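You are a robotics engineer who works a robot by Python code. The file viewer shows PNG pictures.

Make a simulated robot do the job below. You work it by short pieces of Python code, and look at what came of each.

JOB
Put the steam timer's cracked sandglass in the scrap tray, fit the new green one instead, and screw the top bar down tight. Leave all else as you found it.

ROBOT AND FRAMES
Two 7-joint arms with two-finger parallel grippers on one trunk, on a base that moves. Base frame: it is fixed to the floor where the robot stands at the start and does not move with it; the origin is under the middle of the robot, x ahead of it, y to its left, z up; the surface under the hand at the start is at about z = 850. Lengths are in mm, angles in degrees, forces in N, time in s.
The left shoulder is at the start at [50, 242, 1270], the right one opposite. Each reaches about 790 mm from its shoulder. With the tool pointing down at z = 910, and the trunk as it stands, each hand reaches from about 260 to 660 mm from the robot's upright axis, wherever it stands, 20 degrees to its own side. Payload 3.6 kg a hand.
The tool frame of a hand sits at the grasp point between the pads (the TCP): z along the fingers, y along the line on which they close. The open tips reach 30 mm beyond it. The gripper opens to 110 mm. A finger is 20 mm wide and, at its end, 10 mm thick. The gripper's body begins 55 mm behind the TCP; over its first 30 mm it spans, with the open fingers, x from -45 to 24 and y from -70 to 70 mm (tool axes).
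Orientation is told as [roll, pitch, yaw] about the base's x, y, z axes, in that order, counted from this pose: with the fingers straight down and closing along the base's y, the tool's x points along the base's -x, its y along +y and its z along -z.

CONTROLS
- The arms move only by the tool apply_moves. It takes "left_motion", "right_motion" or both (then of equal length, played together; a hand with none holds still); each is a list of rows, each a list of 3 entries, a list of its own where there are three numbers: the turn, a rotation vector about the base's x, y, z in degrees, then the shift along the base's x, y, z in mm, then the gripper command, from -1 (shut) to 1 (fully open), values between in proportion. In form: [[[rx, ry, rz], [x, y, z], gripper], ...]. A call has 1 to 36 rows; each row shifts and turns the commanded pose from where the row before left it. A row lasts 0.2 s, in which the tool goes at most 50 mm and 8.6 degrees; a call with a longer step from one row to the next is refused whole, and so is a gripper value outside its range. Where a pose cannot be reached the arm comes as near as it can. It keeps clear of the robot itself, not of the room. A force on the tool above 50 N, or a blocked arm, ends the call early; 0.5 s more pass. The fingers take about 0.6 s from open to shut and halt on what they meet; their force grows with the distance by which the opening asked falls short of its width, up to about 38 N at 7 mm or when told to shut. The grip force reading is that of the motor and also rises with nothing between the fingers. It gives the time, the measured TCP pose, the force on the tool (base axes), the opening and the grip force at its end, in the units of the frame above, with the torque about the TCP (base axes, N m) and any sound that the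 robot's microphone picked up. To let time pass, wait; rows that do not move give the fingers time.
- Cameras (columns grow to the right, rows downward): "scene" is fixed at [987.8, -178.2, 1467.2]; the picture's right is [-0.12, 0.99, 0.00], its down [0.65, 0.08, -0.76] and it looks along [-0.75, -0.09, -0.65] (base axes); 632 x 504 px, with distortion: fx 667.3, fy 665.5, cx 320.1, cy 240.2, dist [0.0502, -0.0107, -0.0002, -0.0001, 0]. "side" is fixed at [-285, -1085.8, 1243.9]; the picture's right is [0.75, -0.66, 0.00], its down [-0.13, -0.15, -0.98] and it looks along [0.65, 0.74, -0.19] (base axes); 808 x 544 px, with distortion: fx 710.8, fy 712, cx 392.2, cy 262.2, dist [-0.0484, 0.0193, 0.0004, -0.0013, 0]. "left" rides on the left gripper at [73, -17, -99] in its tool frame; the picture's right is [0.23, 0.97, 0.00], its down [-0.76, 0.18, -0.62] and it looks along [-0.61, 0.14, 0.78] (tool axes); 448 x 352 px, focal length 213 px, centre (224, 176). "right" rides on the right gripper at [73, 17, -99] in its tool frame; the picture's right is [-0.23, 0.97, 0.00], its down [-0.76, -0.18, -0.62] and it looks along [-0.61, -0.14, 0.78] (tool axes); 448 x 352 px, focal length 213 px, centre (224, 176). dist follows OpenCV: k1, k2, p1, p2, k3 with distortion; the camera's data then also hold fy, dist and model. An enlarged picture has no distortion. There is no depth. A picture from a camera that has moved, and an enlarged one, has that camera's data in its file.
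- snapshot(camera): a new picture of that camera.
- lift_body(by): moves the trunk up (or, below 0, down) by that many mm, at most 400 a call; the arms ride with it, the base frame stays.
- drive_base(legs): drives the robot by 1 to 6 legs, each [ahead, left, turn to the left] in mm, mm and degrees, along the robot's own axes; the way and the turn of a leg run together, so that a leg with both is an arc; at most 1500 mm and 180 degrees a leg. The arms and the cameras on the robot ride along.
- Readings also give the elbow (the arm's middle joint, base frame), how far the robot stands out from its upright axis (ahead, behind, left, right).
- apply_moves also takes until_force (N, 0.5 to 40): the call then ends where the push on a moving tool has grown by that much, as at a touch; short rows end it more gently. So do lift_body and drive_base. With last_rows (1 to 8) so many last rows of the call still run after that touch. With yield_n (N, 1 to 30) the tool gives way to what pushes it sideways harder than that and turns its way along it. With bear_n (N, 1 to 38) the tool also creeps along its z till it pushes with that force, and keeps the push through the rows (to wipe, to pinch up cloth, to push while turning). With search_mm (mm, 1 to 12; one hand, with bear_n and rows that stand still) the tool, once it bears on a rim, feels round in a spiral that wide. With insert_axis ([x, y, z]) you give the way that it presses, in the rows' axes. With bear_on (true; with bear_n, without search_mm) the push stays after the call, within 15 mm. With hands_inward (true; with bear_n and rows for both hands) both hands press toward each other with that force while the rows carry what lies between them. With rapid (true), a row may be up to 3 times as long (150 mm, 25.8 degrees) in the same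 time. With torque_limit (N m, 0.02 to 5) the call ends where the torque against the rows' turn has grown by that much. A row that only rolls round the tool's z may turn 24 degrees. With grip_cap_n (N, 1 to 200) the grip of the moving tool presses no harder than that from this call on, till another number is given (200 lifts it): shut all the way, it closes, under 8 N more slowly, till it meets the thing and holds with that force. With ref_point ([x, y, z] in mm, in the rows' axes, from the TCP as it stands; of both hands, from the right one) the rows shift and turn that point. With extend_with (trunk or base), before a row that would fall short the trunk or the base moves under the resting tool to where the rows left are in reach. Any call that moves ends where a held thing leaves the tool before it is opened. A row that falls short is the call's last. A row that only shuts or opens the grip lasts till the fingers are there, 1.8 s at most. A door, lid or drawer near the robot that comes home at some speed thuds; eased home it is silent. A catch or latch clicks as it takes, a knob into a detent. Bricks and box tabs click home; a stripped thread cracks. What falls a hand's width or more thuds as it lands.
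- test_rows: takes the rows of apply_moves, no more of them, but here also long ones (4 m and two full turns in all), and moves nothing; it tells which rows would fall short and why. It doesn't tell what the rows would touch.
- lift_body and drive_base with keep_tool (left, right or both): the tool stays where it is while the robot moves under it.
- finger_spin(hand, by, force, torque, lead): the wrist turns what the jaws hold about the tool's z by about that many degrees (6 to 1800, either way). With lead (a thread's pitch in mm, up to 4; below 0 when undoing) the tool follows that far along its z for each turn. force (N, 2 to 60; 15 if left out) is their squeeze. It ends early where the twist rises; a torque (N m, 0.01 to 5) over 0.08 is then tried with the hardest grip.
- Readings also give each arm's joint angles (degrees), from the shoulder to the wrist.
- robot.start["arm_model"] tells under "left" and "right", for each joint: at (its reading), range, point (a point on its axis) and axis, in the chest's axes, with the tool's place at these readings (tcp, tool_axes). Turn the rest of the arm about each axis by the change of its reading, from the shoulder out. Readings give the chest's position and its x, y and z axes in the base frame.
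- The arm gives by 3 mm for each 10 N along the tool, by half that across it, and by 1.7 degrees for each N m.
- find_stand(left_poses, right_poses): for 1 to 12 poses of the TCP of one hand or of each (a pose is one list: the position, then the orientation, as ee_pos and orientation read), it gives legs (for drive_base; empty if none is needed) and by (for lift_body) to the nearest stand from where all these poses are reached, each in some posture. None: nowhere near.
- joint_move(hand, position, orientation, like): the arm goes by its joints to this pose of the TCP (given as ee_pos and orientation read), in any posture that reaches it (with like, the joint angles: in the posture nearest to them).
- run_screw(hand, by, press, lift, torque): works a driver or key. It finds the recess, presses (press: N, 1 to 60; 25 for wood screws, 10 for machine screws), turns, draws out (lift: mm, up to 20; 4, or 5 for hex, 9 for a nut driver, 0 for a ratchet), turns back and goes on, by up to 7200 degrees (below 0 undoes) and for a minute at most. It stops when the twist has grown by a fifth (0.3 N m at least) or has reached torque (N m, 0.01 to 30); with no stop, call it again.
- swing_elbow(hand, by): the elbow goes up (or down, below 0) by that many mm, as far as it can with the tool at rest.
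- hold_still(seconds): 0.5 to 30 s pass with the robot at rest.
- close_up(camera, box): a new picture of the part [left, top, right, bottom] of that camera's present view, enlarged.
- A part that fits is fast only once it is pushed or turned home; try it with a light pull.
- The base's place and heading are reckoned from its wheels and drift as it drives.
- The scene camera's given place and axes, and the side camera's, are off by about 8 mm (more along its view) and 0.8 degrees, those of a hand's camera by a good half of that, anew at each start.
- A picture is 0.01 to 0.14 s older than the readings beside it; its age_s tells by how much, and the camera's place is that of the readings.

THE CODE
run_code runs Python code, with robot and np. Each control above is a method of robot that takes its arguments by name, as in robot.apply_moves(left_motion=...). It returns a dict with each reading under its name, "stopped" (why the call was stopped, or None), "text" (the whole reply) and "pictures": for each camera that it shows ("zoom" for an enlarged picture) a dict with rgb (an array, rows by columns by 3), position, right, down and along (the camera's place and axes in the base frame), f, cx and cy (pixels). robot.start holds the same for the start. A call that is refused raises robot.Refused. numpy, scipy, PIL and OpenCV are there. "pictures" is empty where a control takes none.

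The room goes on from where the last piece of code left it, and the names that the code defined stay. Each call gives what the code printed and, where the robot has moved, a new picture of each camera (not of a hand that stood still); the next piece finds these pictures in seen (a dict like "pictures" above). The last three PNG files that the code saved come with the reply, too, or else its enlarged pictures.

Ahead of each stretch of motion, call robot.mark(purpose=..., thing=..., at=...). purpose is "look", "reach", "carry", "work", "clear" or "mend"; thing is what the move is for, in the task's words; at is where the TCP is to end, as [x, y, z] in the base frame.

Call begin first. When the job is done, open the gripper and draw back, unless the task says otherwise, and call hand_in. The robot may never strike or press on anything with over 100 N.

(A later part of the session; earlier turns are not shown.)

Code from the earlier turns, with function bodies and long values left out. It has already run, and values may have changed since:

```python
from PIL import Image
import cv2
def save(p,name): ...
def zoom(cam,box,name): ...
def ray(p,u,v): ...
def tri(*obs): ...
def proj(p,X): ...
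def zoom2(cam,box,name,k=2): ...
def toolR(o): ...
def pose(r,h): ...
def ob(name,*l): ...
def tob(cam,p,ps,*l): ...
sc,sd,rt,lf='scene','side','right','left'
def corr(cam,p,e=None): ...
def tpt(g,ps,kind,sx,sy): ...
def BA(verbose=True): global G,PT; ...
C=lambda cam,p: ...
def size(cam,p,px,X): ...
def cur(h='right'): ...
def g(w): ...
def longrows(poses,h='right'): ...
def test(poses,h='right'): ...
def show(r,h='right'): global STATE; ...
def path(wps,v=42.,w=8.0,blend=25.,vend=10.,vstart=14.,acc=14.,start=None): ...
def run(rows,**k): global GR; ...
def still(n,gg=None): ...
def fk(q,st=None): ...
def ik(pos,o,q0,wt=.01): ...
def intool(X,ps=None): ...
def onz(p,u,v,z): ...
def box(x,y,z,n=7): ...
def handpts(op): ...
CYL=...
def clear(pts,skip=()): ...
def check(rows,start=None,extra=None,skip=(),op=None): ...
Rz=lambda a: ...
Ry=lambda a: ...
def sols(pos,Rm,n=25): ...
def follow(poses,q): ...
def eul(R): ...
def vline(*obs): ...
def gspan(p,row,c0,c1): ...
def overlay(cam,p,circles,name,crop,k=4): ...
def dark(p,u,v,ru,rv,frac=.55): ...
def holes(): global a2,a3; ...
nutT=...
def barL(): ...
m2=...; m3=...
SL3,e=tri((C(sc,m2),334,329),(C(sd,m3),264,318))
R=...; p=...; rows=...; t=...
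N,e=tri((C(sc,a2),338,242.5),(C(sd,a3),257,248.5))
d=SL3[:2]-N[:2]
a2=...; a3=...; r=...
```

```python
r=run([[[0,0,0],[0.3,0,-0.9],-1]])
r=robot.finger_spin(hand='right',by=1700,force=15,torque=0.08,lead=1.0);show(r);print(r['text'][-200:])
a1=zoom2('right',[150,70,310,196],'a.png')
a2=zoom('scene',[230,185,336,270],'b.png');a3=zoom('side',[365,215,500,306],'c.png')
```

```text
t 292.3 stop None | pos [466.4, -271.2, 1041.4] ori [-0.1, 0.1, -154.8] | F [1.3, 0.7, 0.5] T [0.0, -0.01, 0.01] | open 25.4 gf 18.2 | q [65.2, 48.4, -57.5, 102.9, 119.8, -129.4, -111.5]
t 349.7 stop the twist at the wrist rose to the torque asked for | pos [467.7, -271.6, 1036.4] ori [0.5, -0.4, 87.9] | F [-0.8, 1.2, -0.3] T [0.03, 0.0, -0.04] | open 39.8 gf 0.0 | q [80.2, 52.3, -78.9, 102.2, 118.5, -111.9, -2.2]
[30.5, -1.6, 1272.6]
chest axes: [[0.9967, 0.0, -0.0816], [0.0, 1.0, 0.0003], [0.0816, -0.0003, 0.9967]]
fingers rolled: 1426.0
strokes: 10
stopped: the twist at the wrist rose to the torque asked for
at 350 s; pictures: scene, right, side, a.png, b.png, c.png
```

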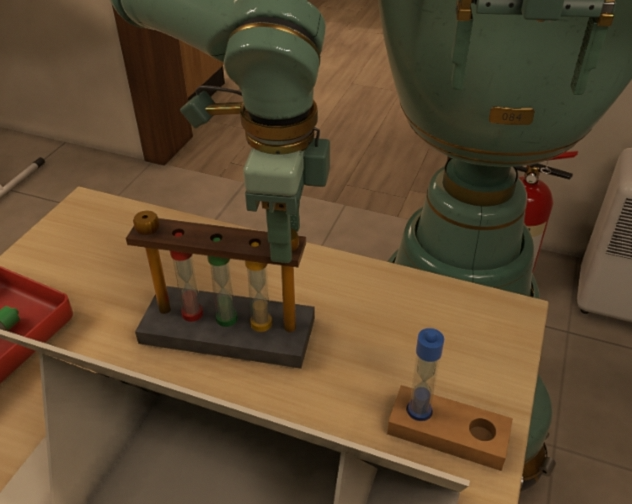

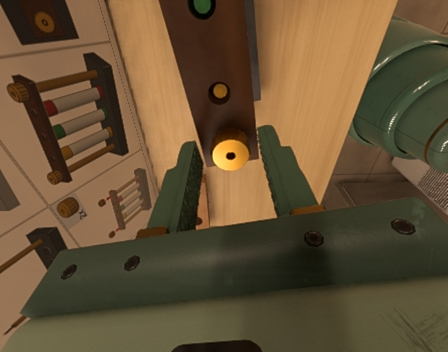

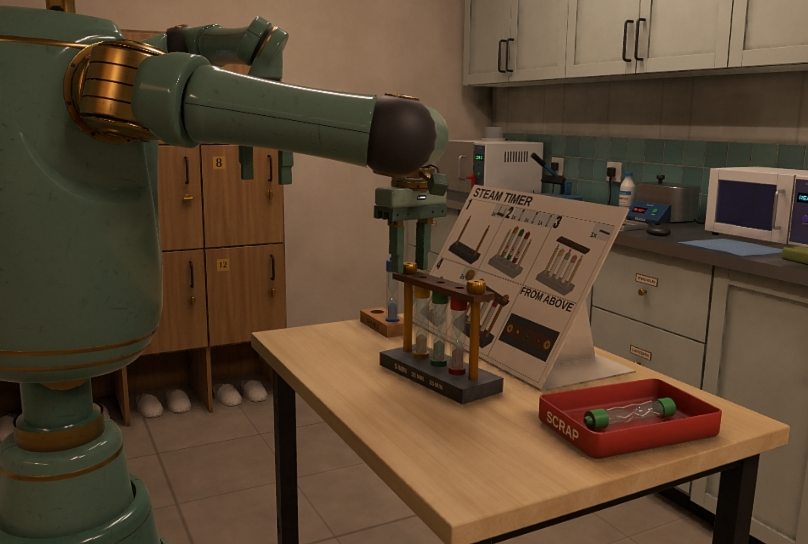

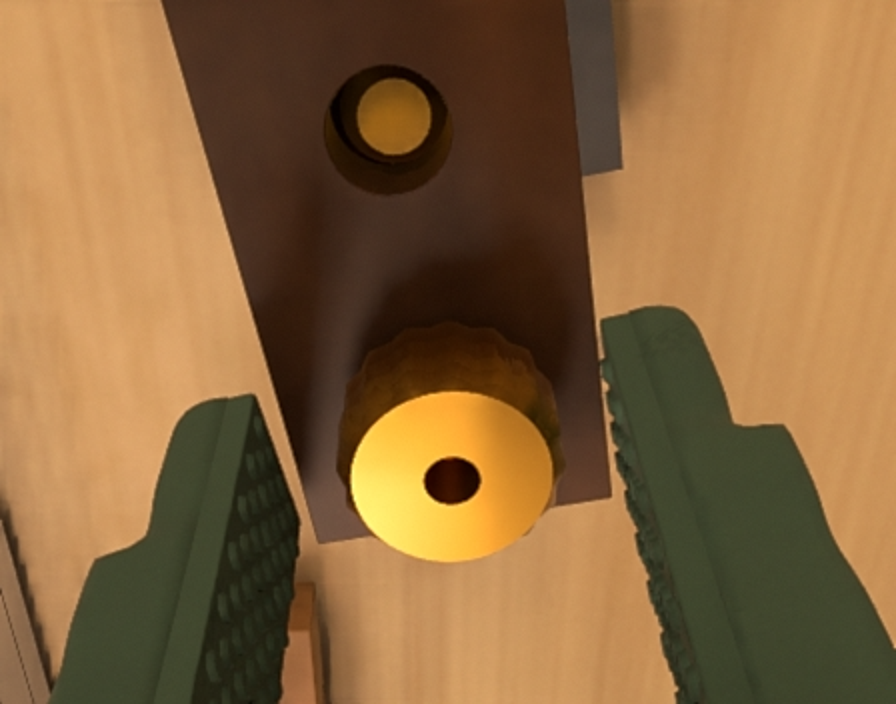

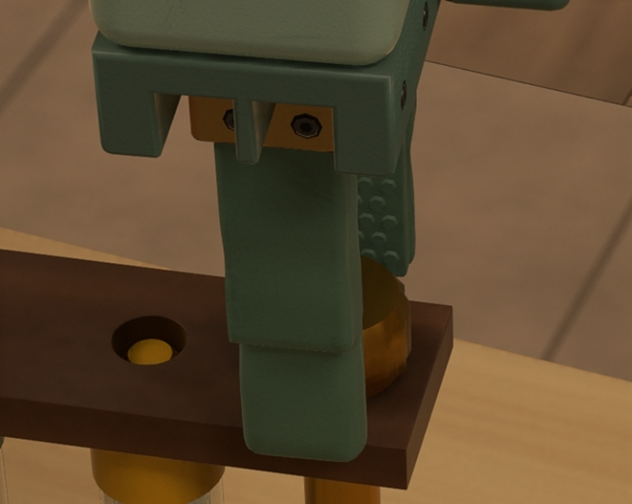

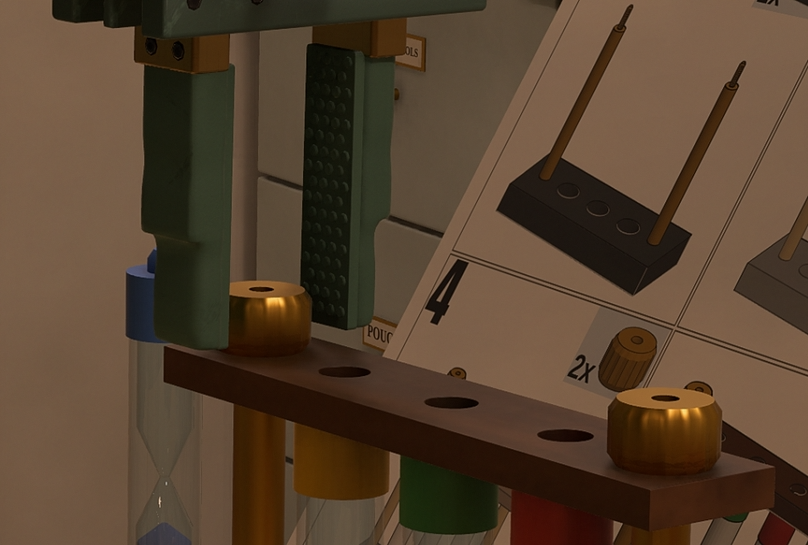

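```python
p,R=cur();pre3L=a3
robot.mark(purpose='work',thing='left nut of the top bar',at=[467,-271.5,1036])
r=run([[[0,0,0],(R[:,1]*0.7+[0,0,-0.6]).tolist(),g(33)]]+still(3,-1),grip_cap_n=200)
r=run([[[0,0,-1.5],[0,0,0],-1]]*12,torque_limit=0.45)
z=barL();a3=zoom('side',[365,215,500,306],'c.png');print(r['text'][-200:])
```

```text
t 351.1 stop None | pos [464.6, -272.1, 1037.0] ori [0.6, -0.4, 87.9] | F [1.6, 0.8, 1.1] T [0.03, 0.01, -0.01] | open 25.5 gf 38.5 | q [80.1, 52.4, -78.8, 102.4, 118.5, -111.8, -2.3]
t 355.0 stop None | pos [464.1, -272.4, 1036.8] ori [0.3, -0.2, 69.6] | F [1.6, -1.1, -0.5] T [0.02, -0.04, 0.13] | open 25.1 gf 38.1 | q [81.9, 52.8, -81.2, 102.9, 118.0, -109.8, 15.3]

robot x, y, heading: [0.4, -2.9, 0.1]
stands out: [527.0, 270.0, 308.0, 543.0]
chest position: [30.6, -1.7, 1272.6]
chest axes: [[0.9967, 0.0, -0.0817], [0.0, 1.0, 0.0003], [0.0817, -0.0003, 0.9967]]
at 355 s; pictures: scene, right, side, b.png, c.png
```

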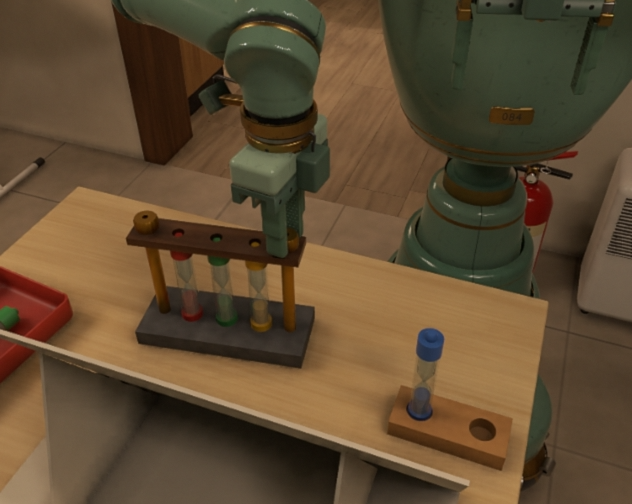

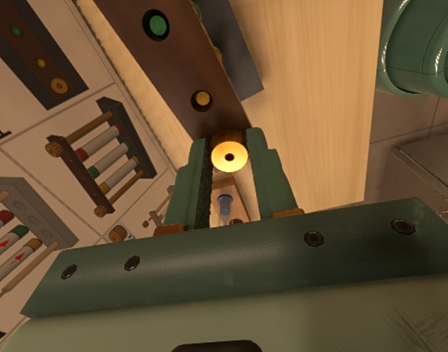

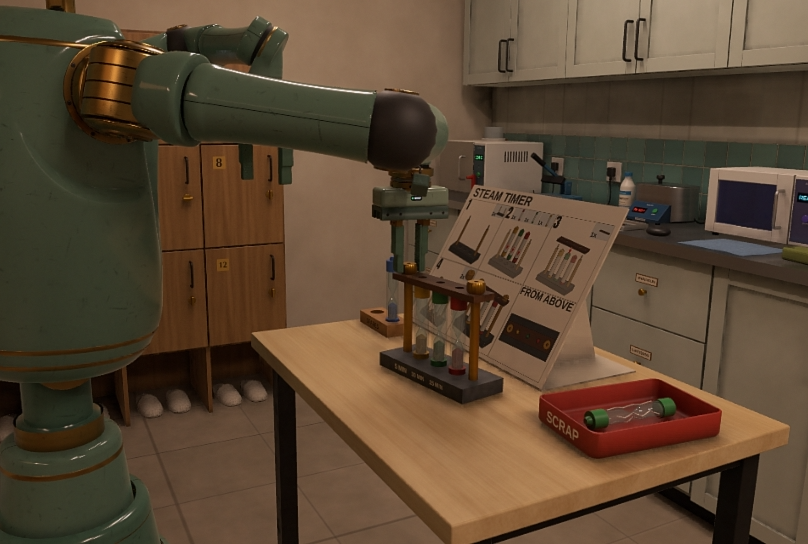

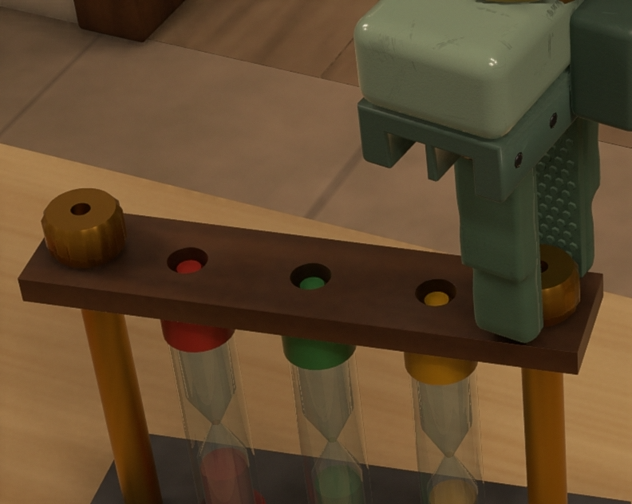

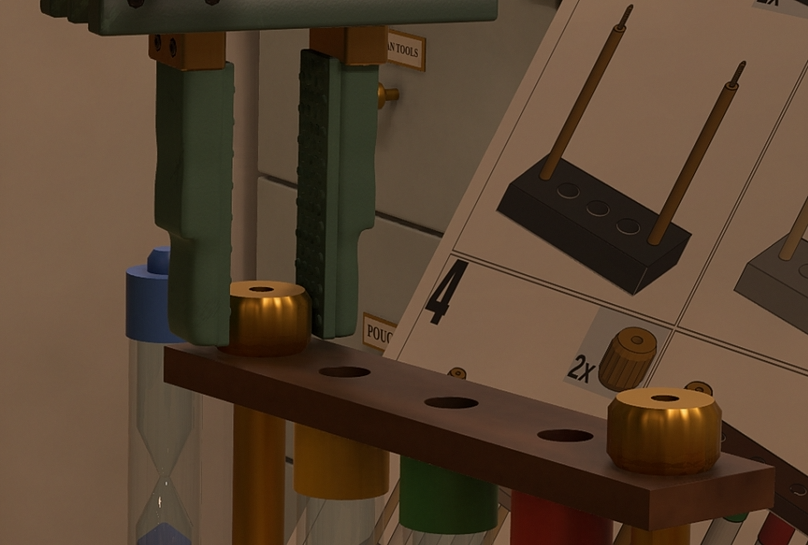

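```python
ims=[zoom2('right',[190,115,270,178],'a.png')]
for i in range(4):
    r=run([[[0,0,-1.5],[0,0,0],-1]]*5,torque_limit=0.35)
    ims.append(zoom2('right',[190,115,270,178],'a.png'))
    if r['stopped'] or r['right_torque'][2]>0.3: break
z=barL()
Image.fromarray(np.hstack([cv2.resize(np.clip(q['rgb'][:,150:750]*1.6,0,255).astype('uint8'),None,fx=.6,fy=.6) for q in ims])).save('a.png');print(r['text'][-200:])
```

```text
t 356.2 stop None | pos [464.2, -271.8, 1036.8] ori [0.4, -0.4, 62.2] | F [2.1, -1.7, 0.6] T [-0.08, -0.08, 0.07] | open 24.4 gf 38.4 | q [82.5, 52.9, -82.1, 102.9, 117.9, -108.8, 22.3]
t 358.2 stop None | pos [464.3, -271.7, 1036.8] ori [0.4, -0.2, 55.3] | F [1.0, 0.0, -1.0] T [0.03, 0.0, 0.42] | open 24.6 gf 38.1 | q [83.2, 53.0, -83.0, 102.9, 117.9, -108.2, 28.9]

robot x, y, heading: [0.4, -2.9, 0.1]
stands out: [526.0, 270.0, 308.0, 542.0]
chest position: [30.6, -1.5, 1272.6]
chest axes: [[0.9967, 0.0, -0.0817], [0.0, 1.0, 0.0001], [0.0817, -0.0001, 0.9967]]
at 358 s; pictures: scene, right, side, b.png, a.png
```

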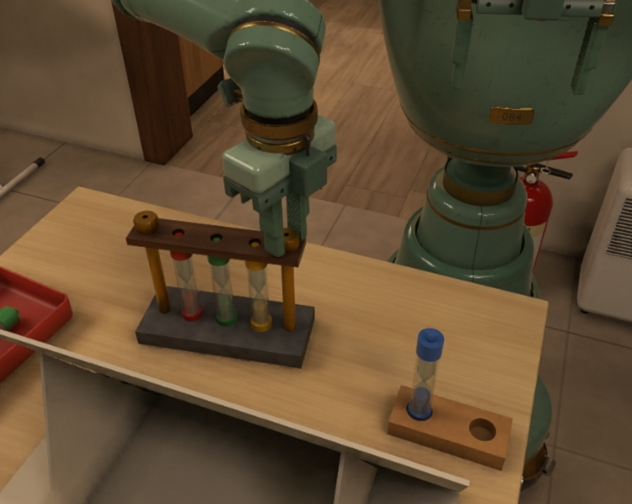

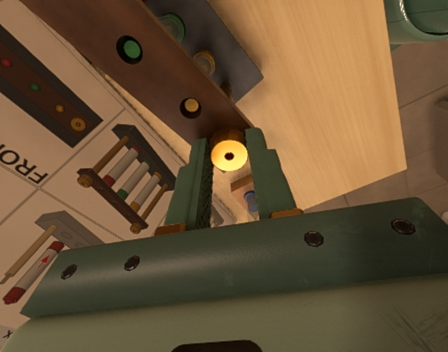

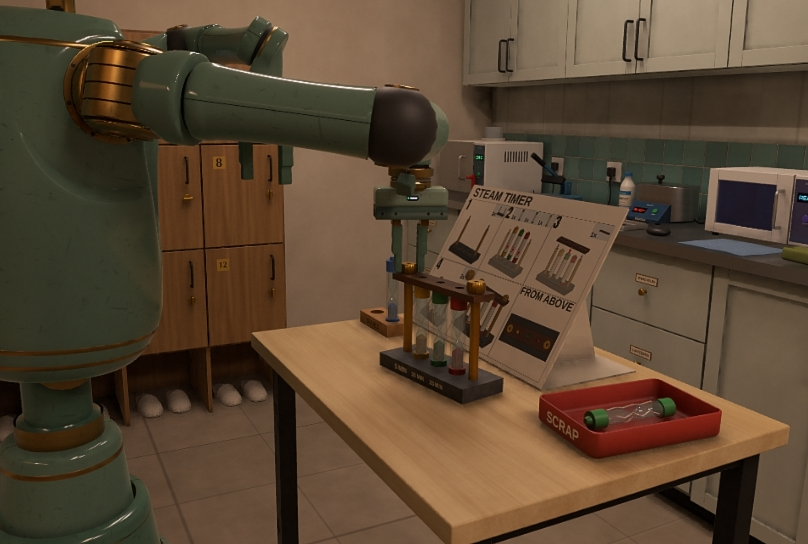

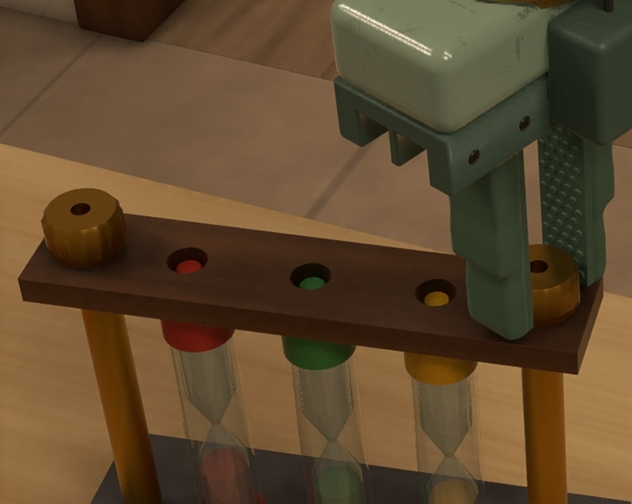

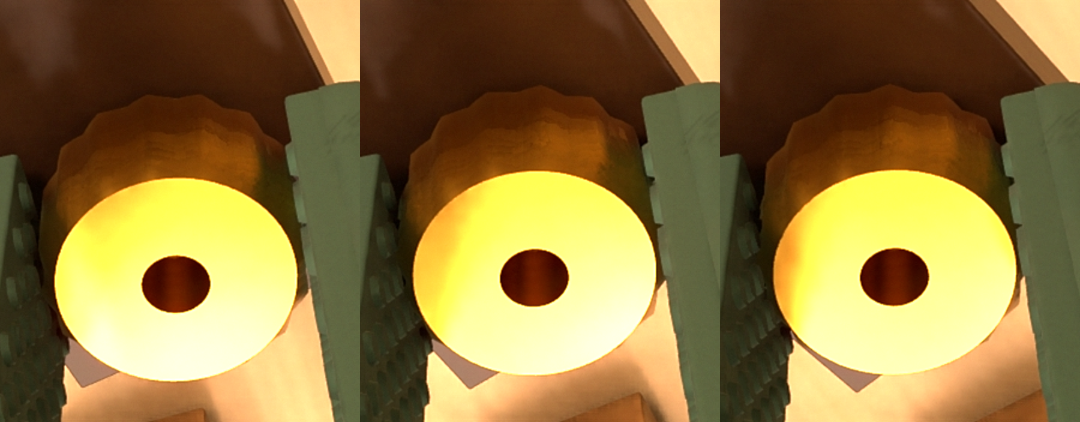

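```python
p,R=cur()
robot.mark(purpose='clear',thing='left nut of the top bar',at=[400,-340,1150])
GR=g(46)
rows=still(1)+path([([p[0],p[1],1095],R,g(70)),([400,-340,1150],R,1.0)],blend=18)
t=robot.test_rows(right_motion=rows);print(t['text'])
if t['text'].startswith('every'):
    r=run(rows[:1]);r=run(rows[1:])
y1=zoom('scene',[110,190,330,380],'a.png');y3=zoom('side',[380,245,515,336],'b.png');y4=zoom('side',[340,220,740,490],'c.png')
```

```text
every row is in reach
t 358.8 stop None | pos [466.1, -272.8, 1036.8] ori [0.6, -0.4, 54.7] | F [-0.7, -0.1, 0.7] T [-0.01, 0.0, -0.01] | open 46.2 gf 0.0 | q [83.3, 53.1, -83.1, 103.0, 118.0, -108.2, 29.4]
t 360.7 stop None | pos [401.0, -339.7, 1148.8] ori [0.9, -0.2, 54.6] | F [0.4, 0.4, 0.5] T [0.04, 0.01, -0.03] | open 110.1 gf 0.0 | q [99.8, 69.7, -83.0, 114.7, 140.8, -124.0, 34.6]
at 361 s; pictures: scene, right, side, a.png, b.png, c.png
```

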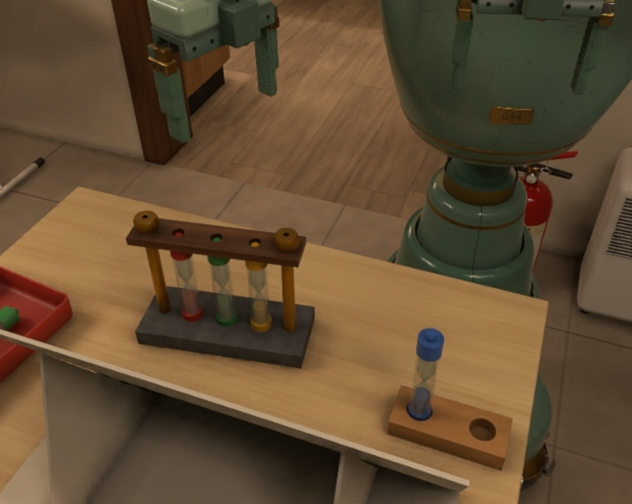

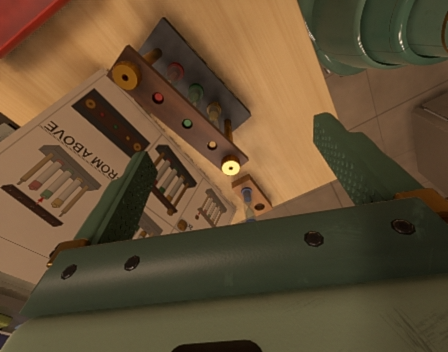

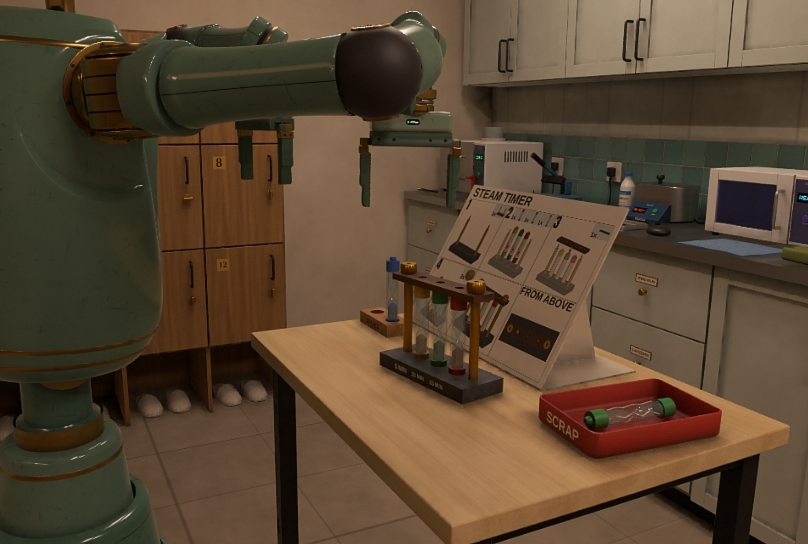

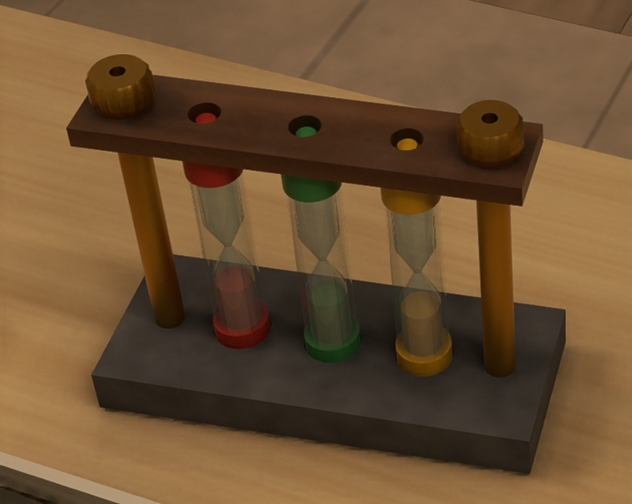

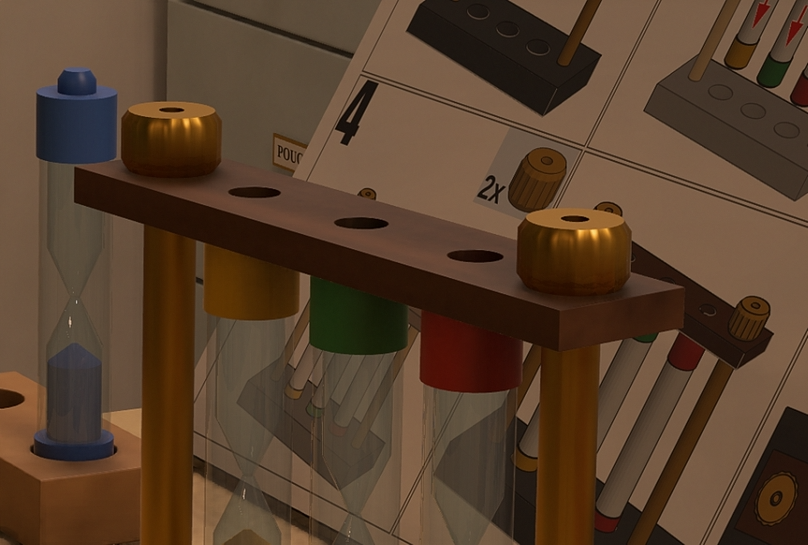

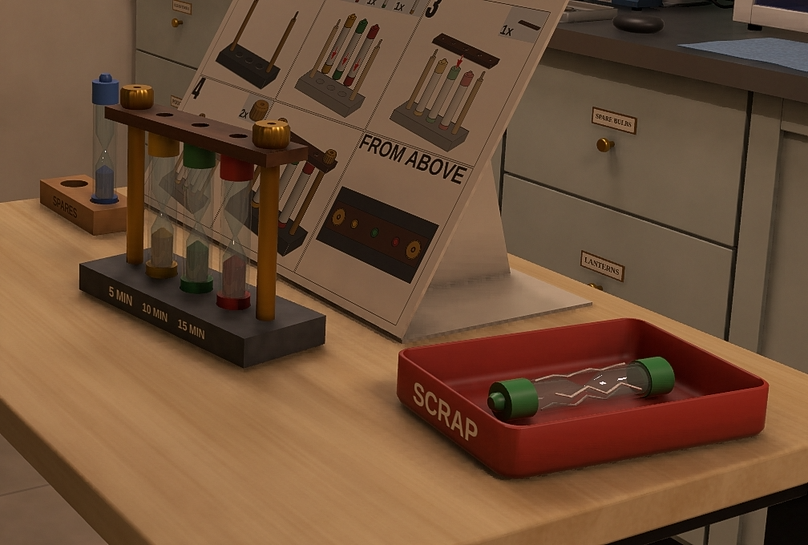

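Request:
hand_in()

```text
Handed in.
```

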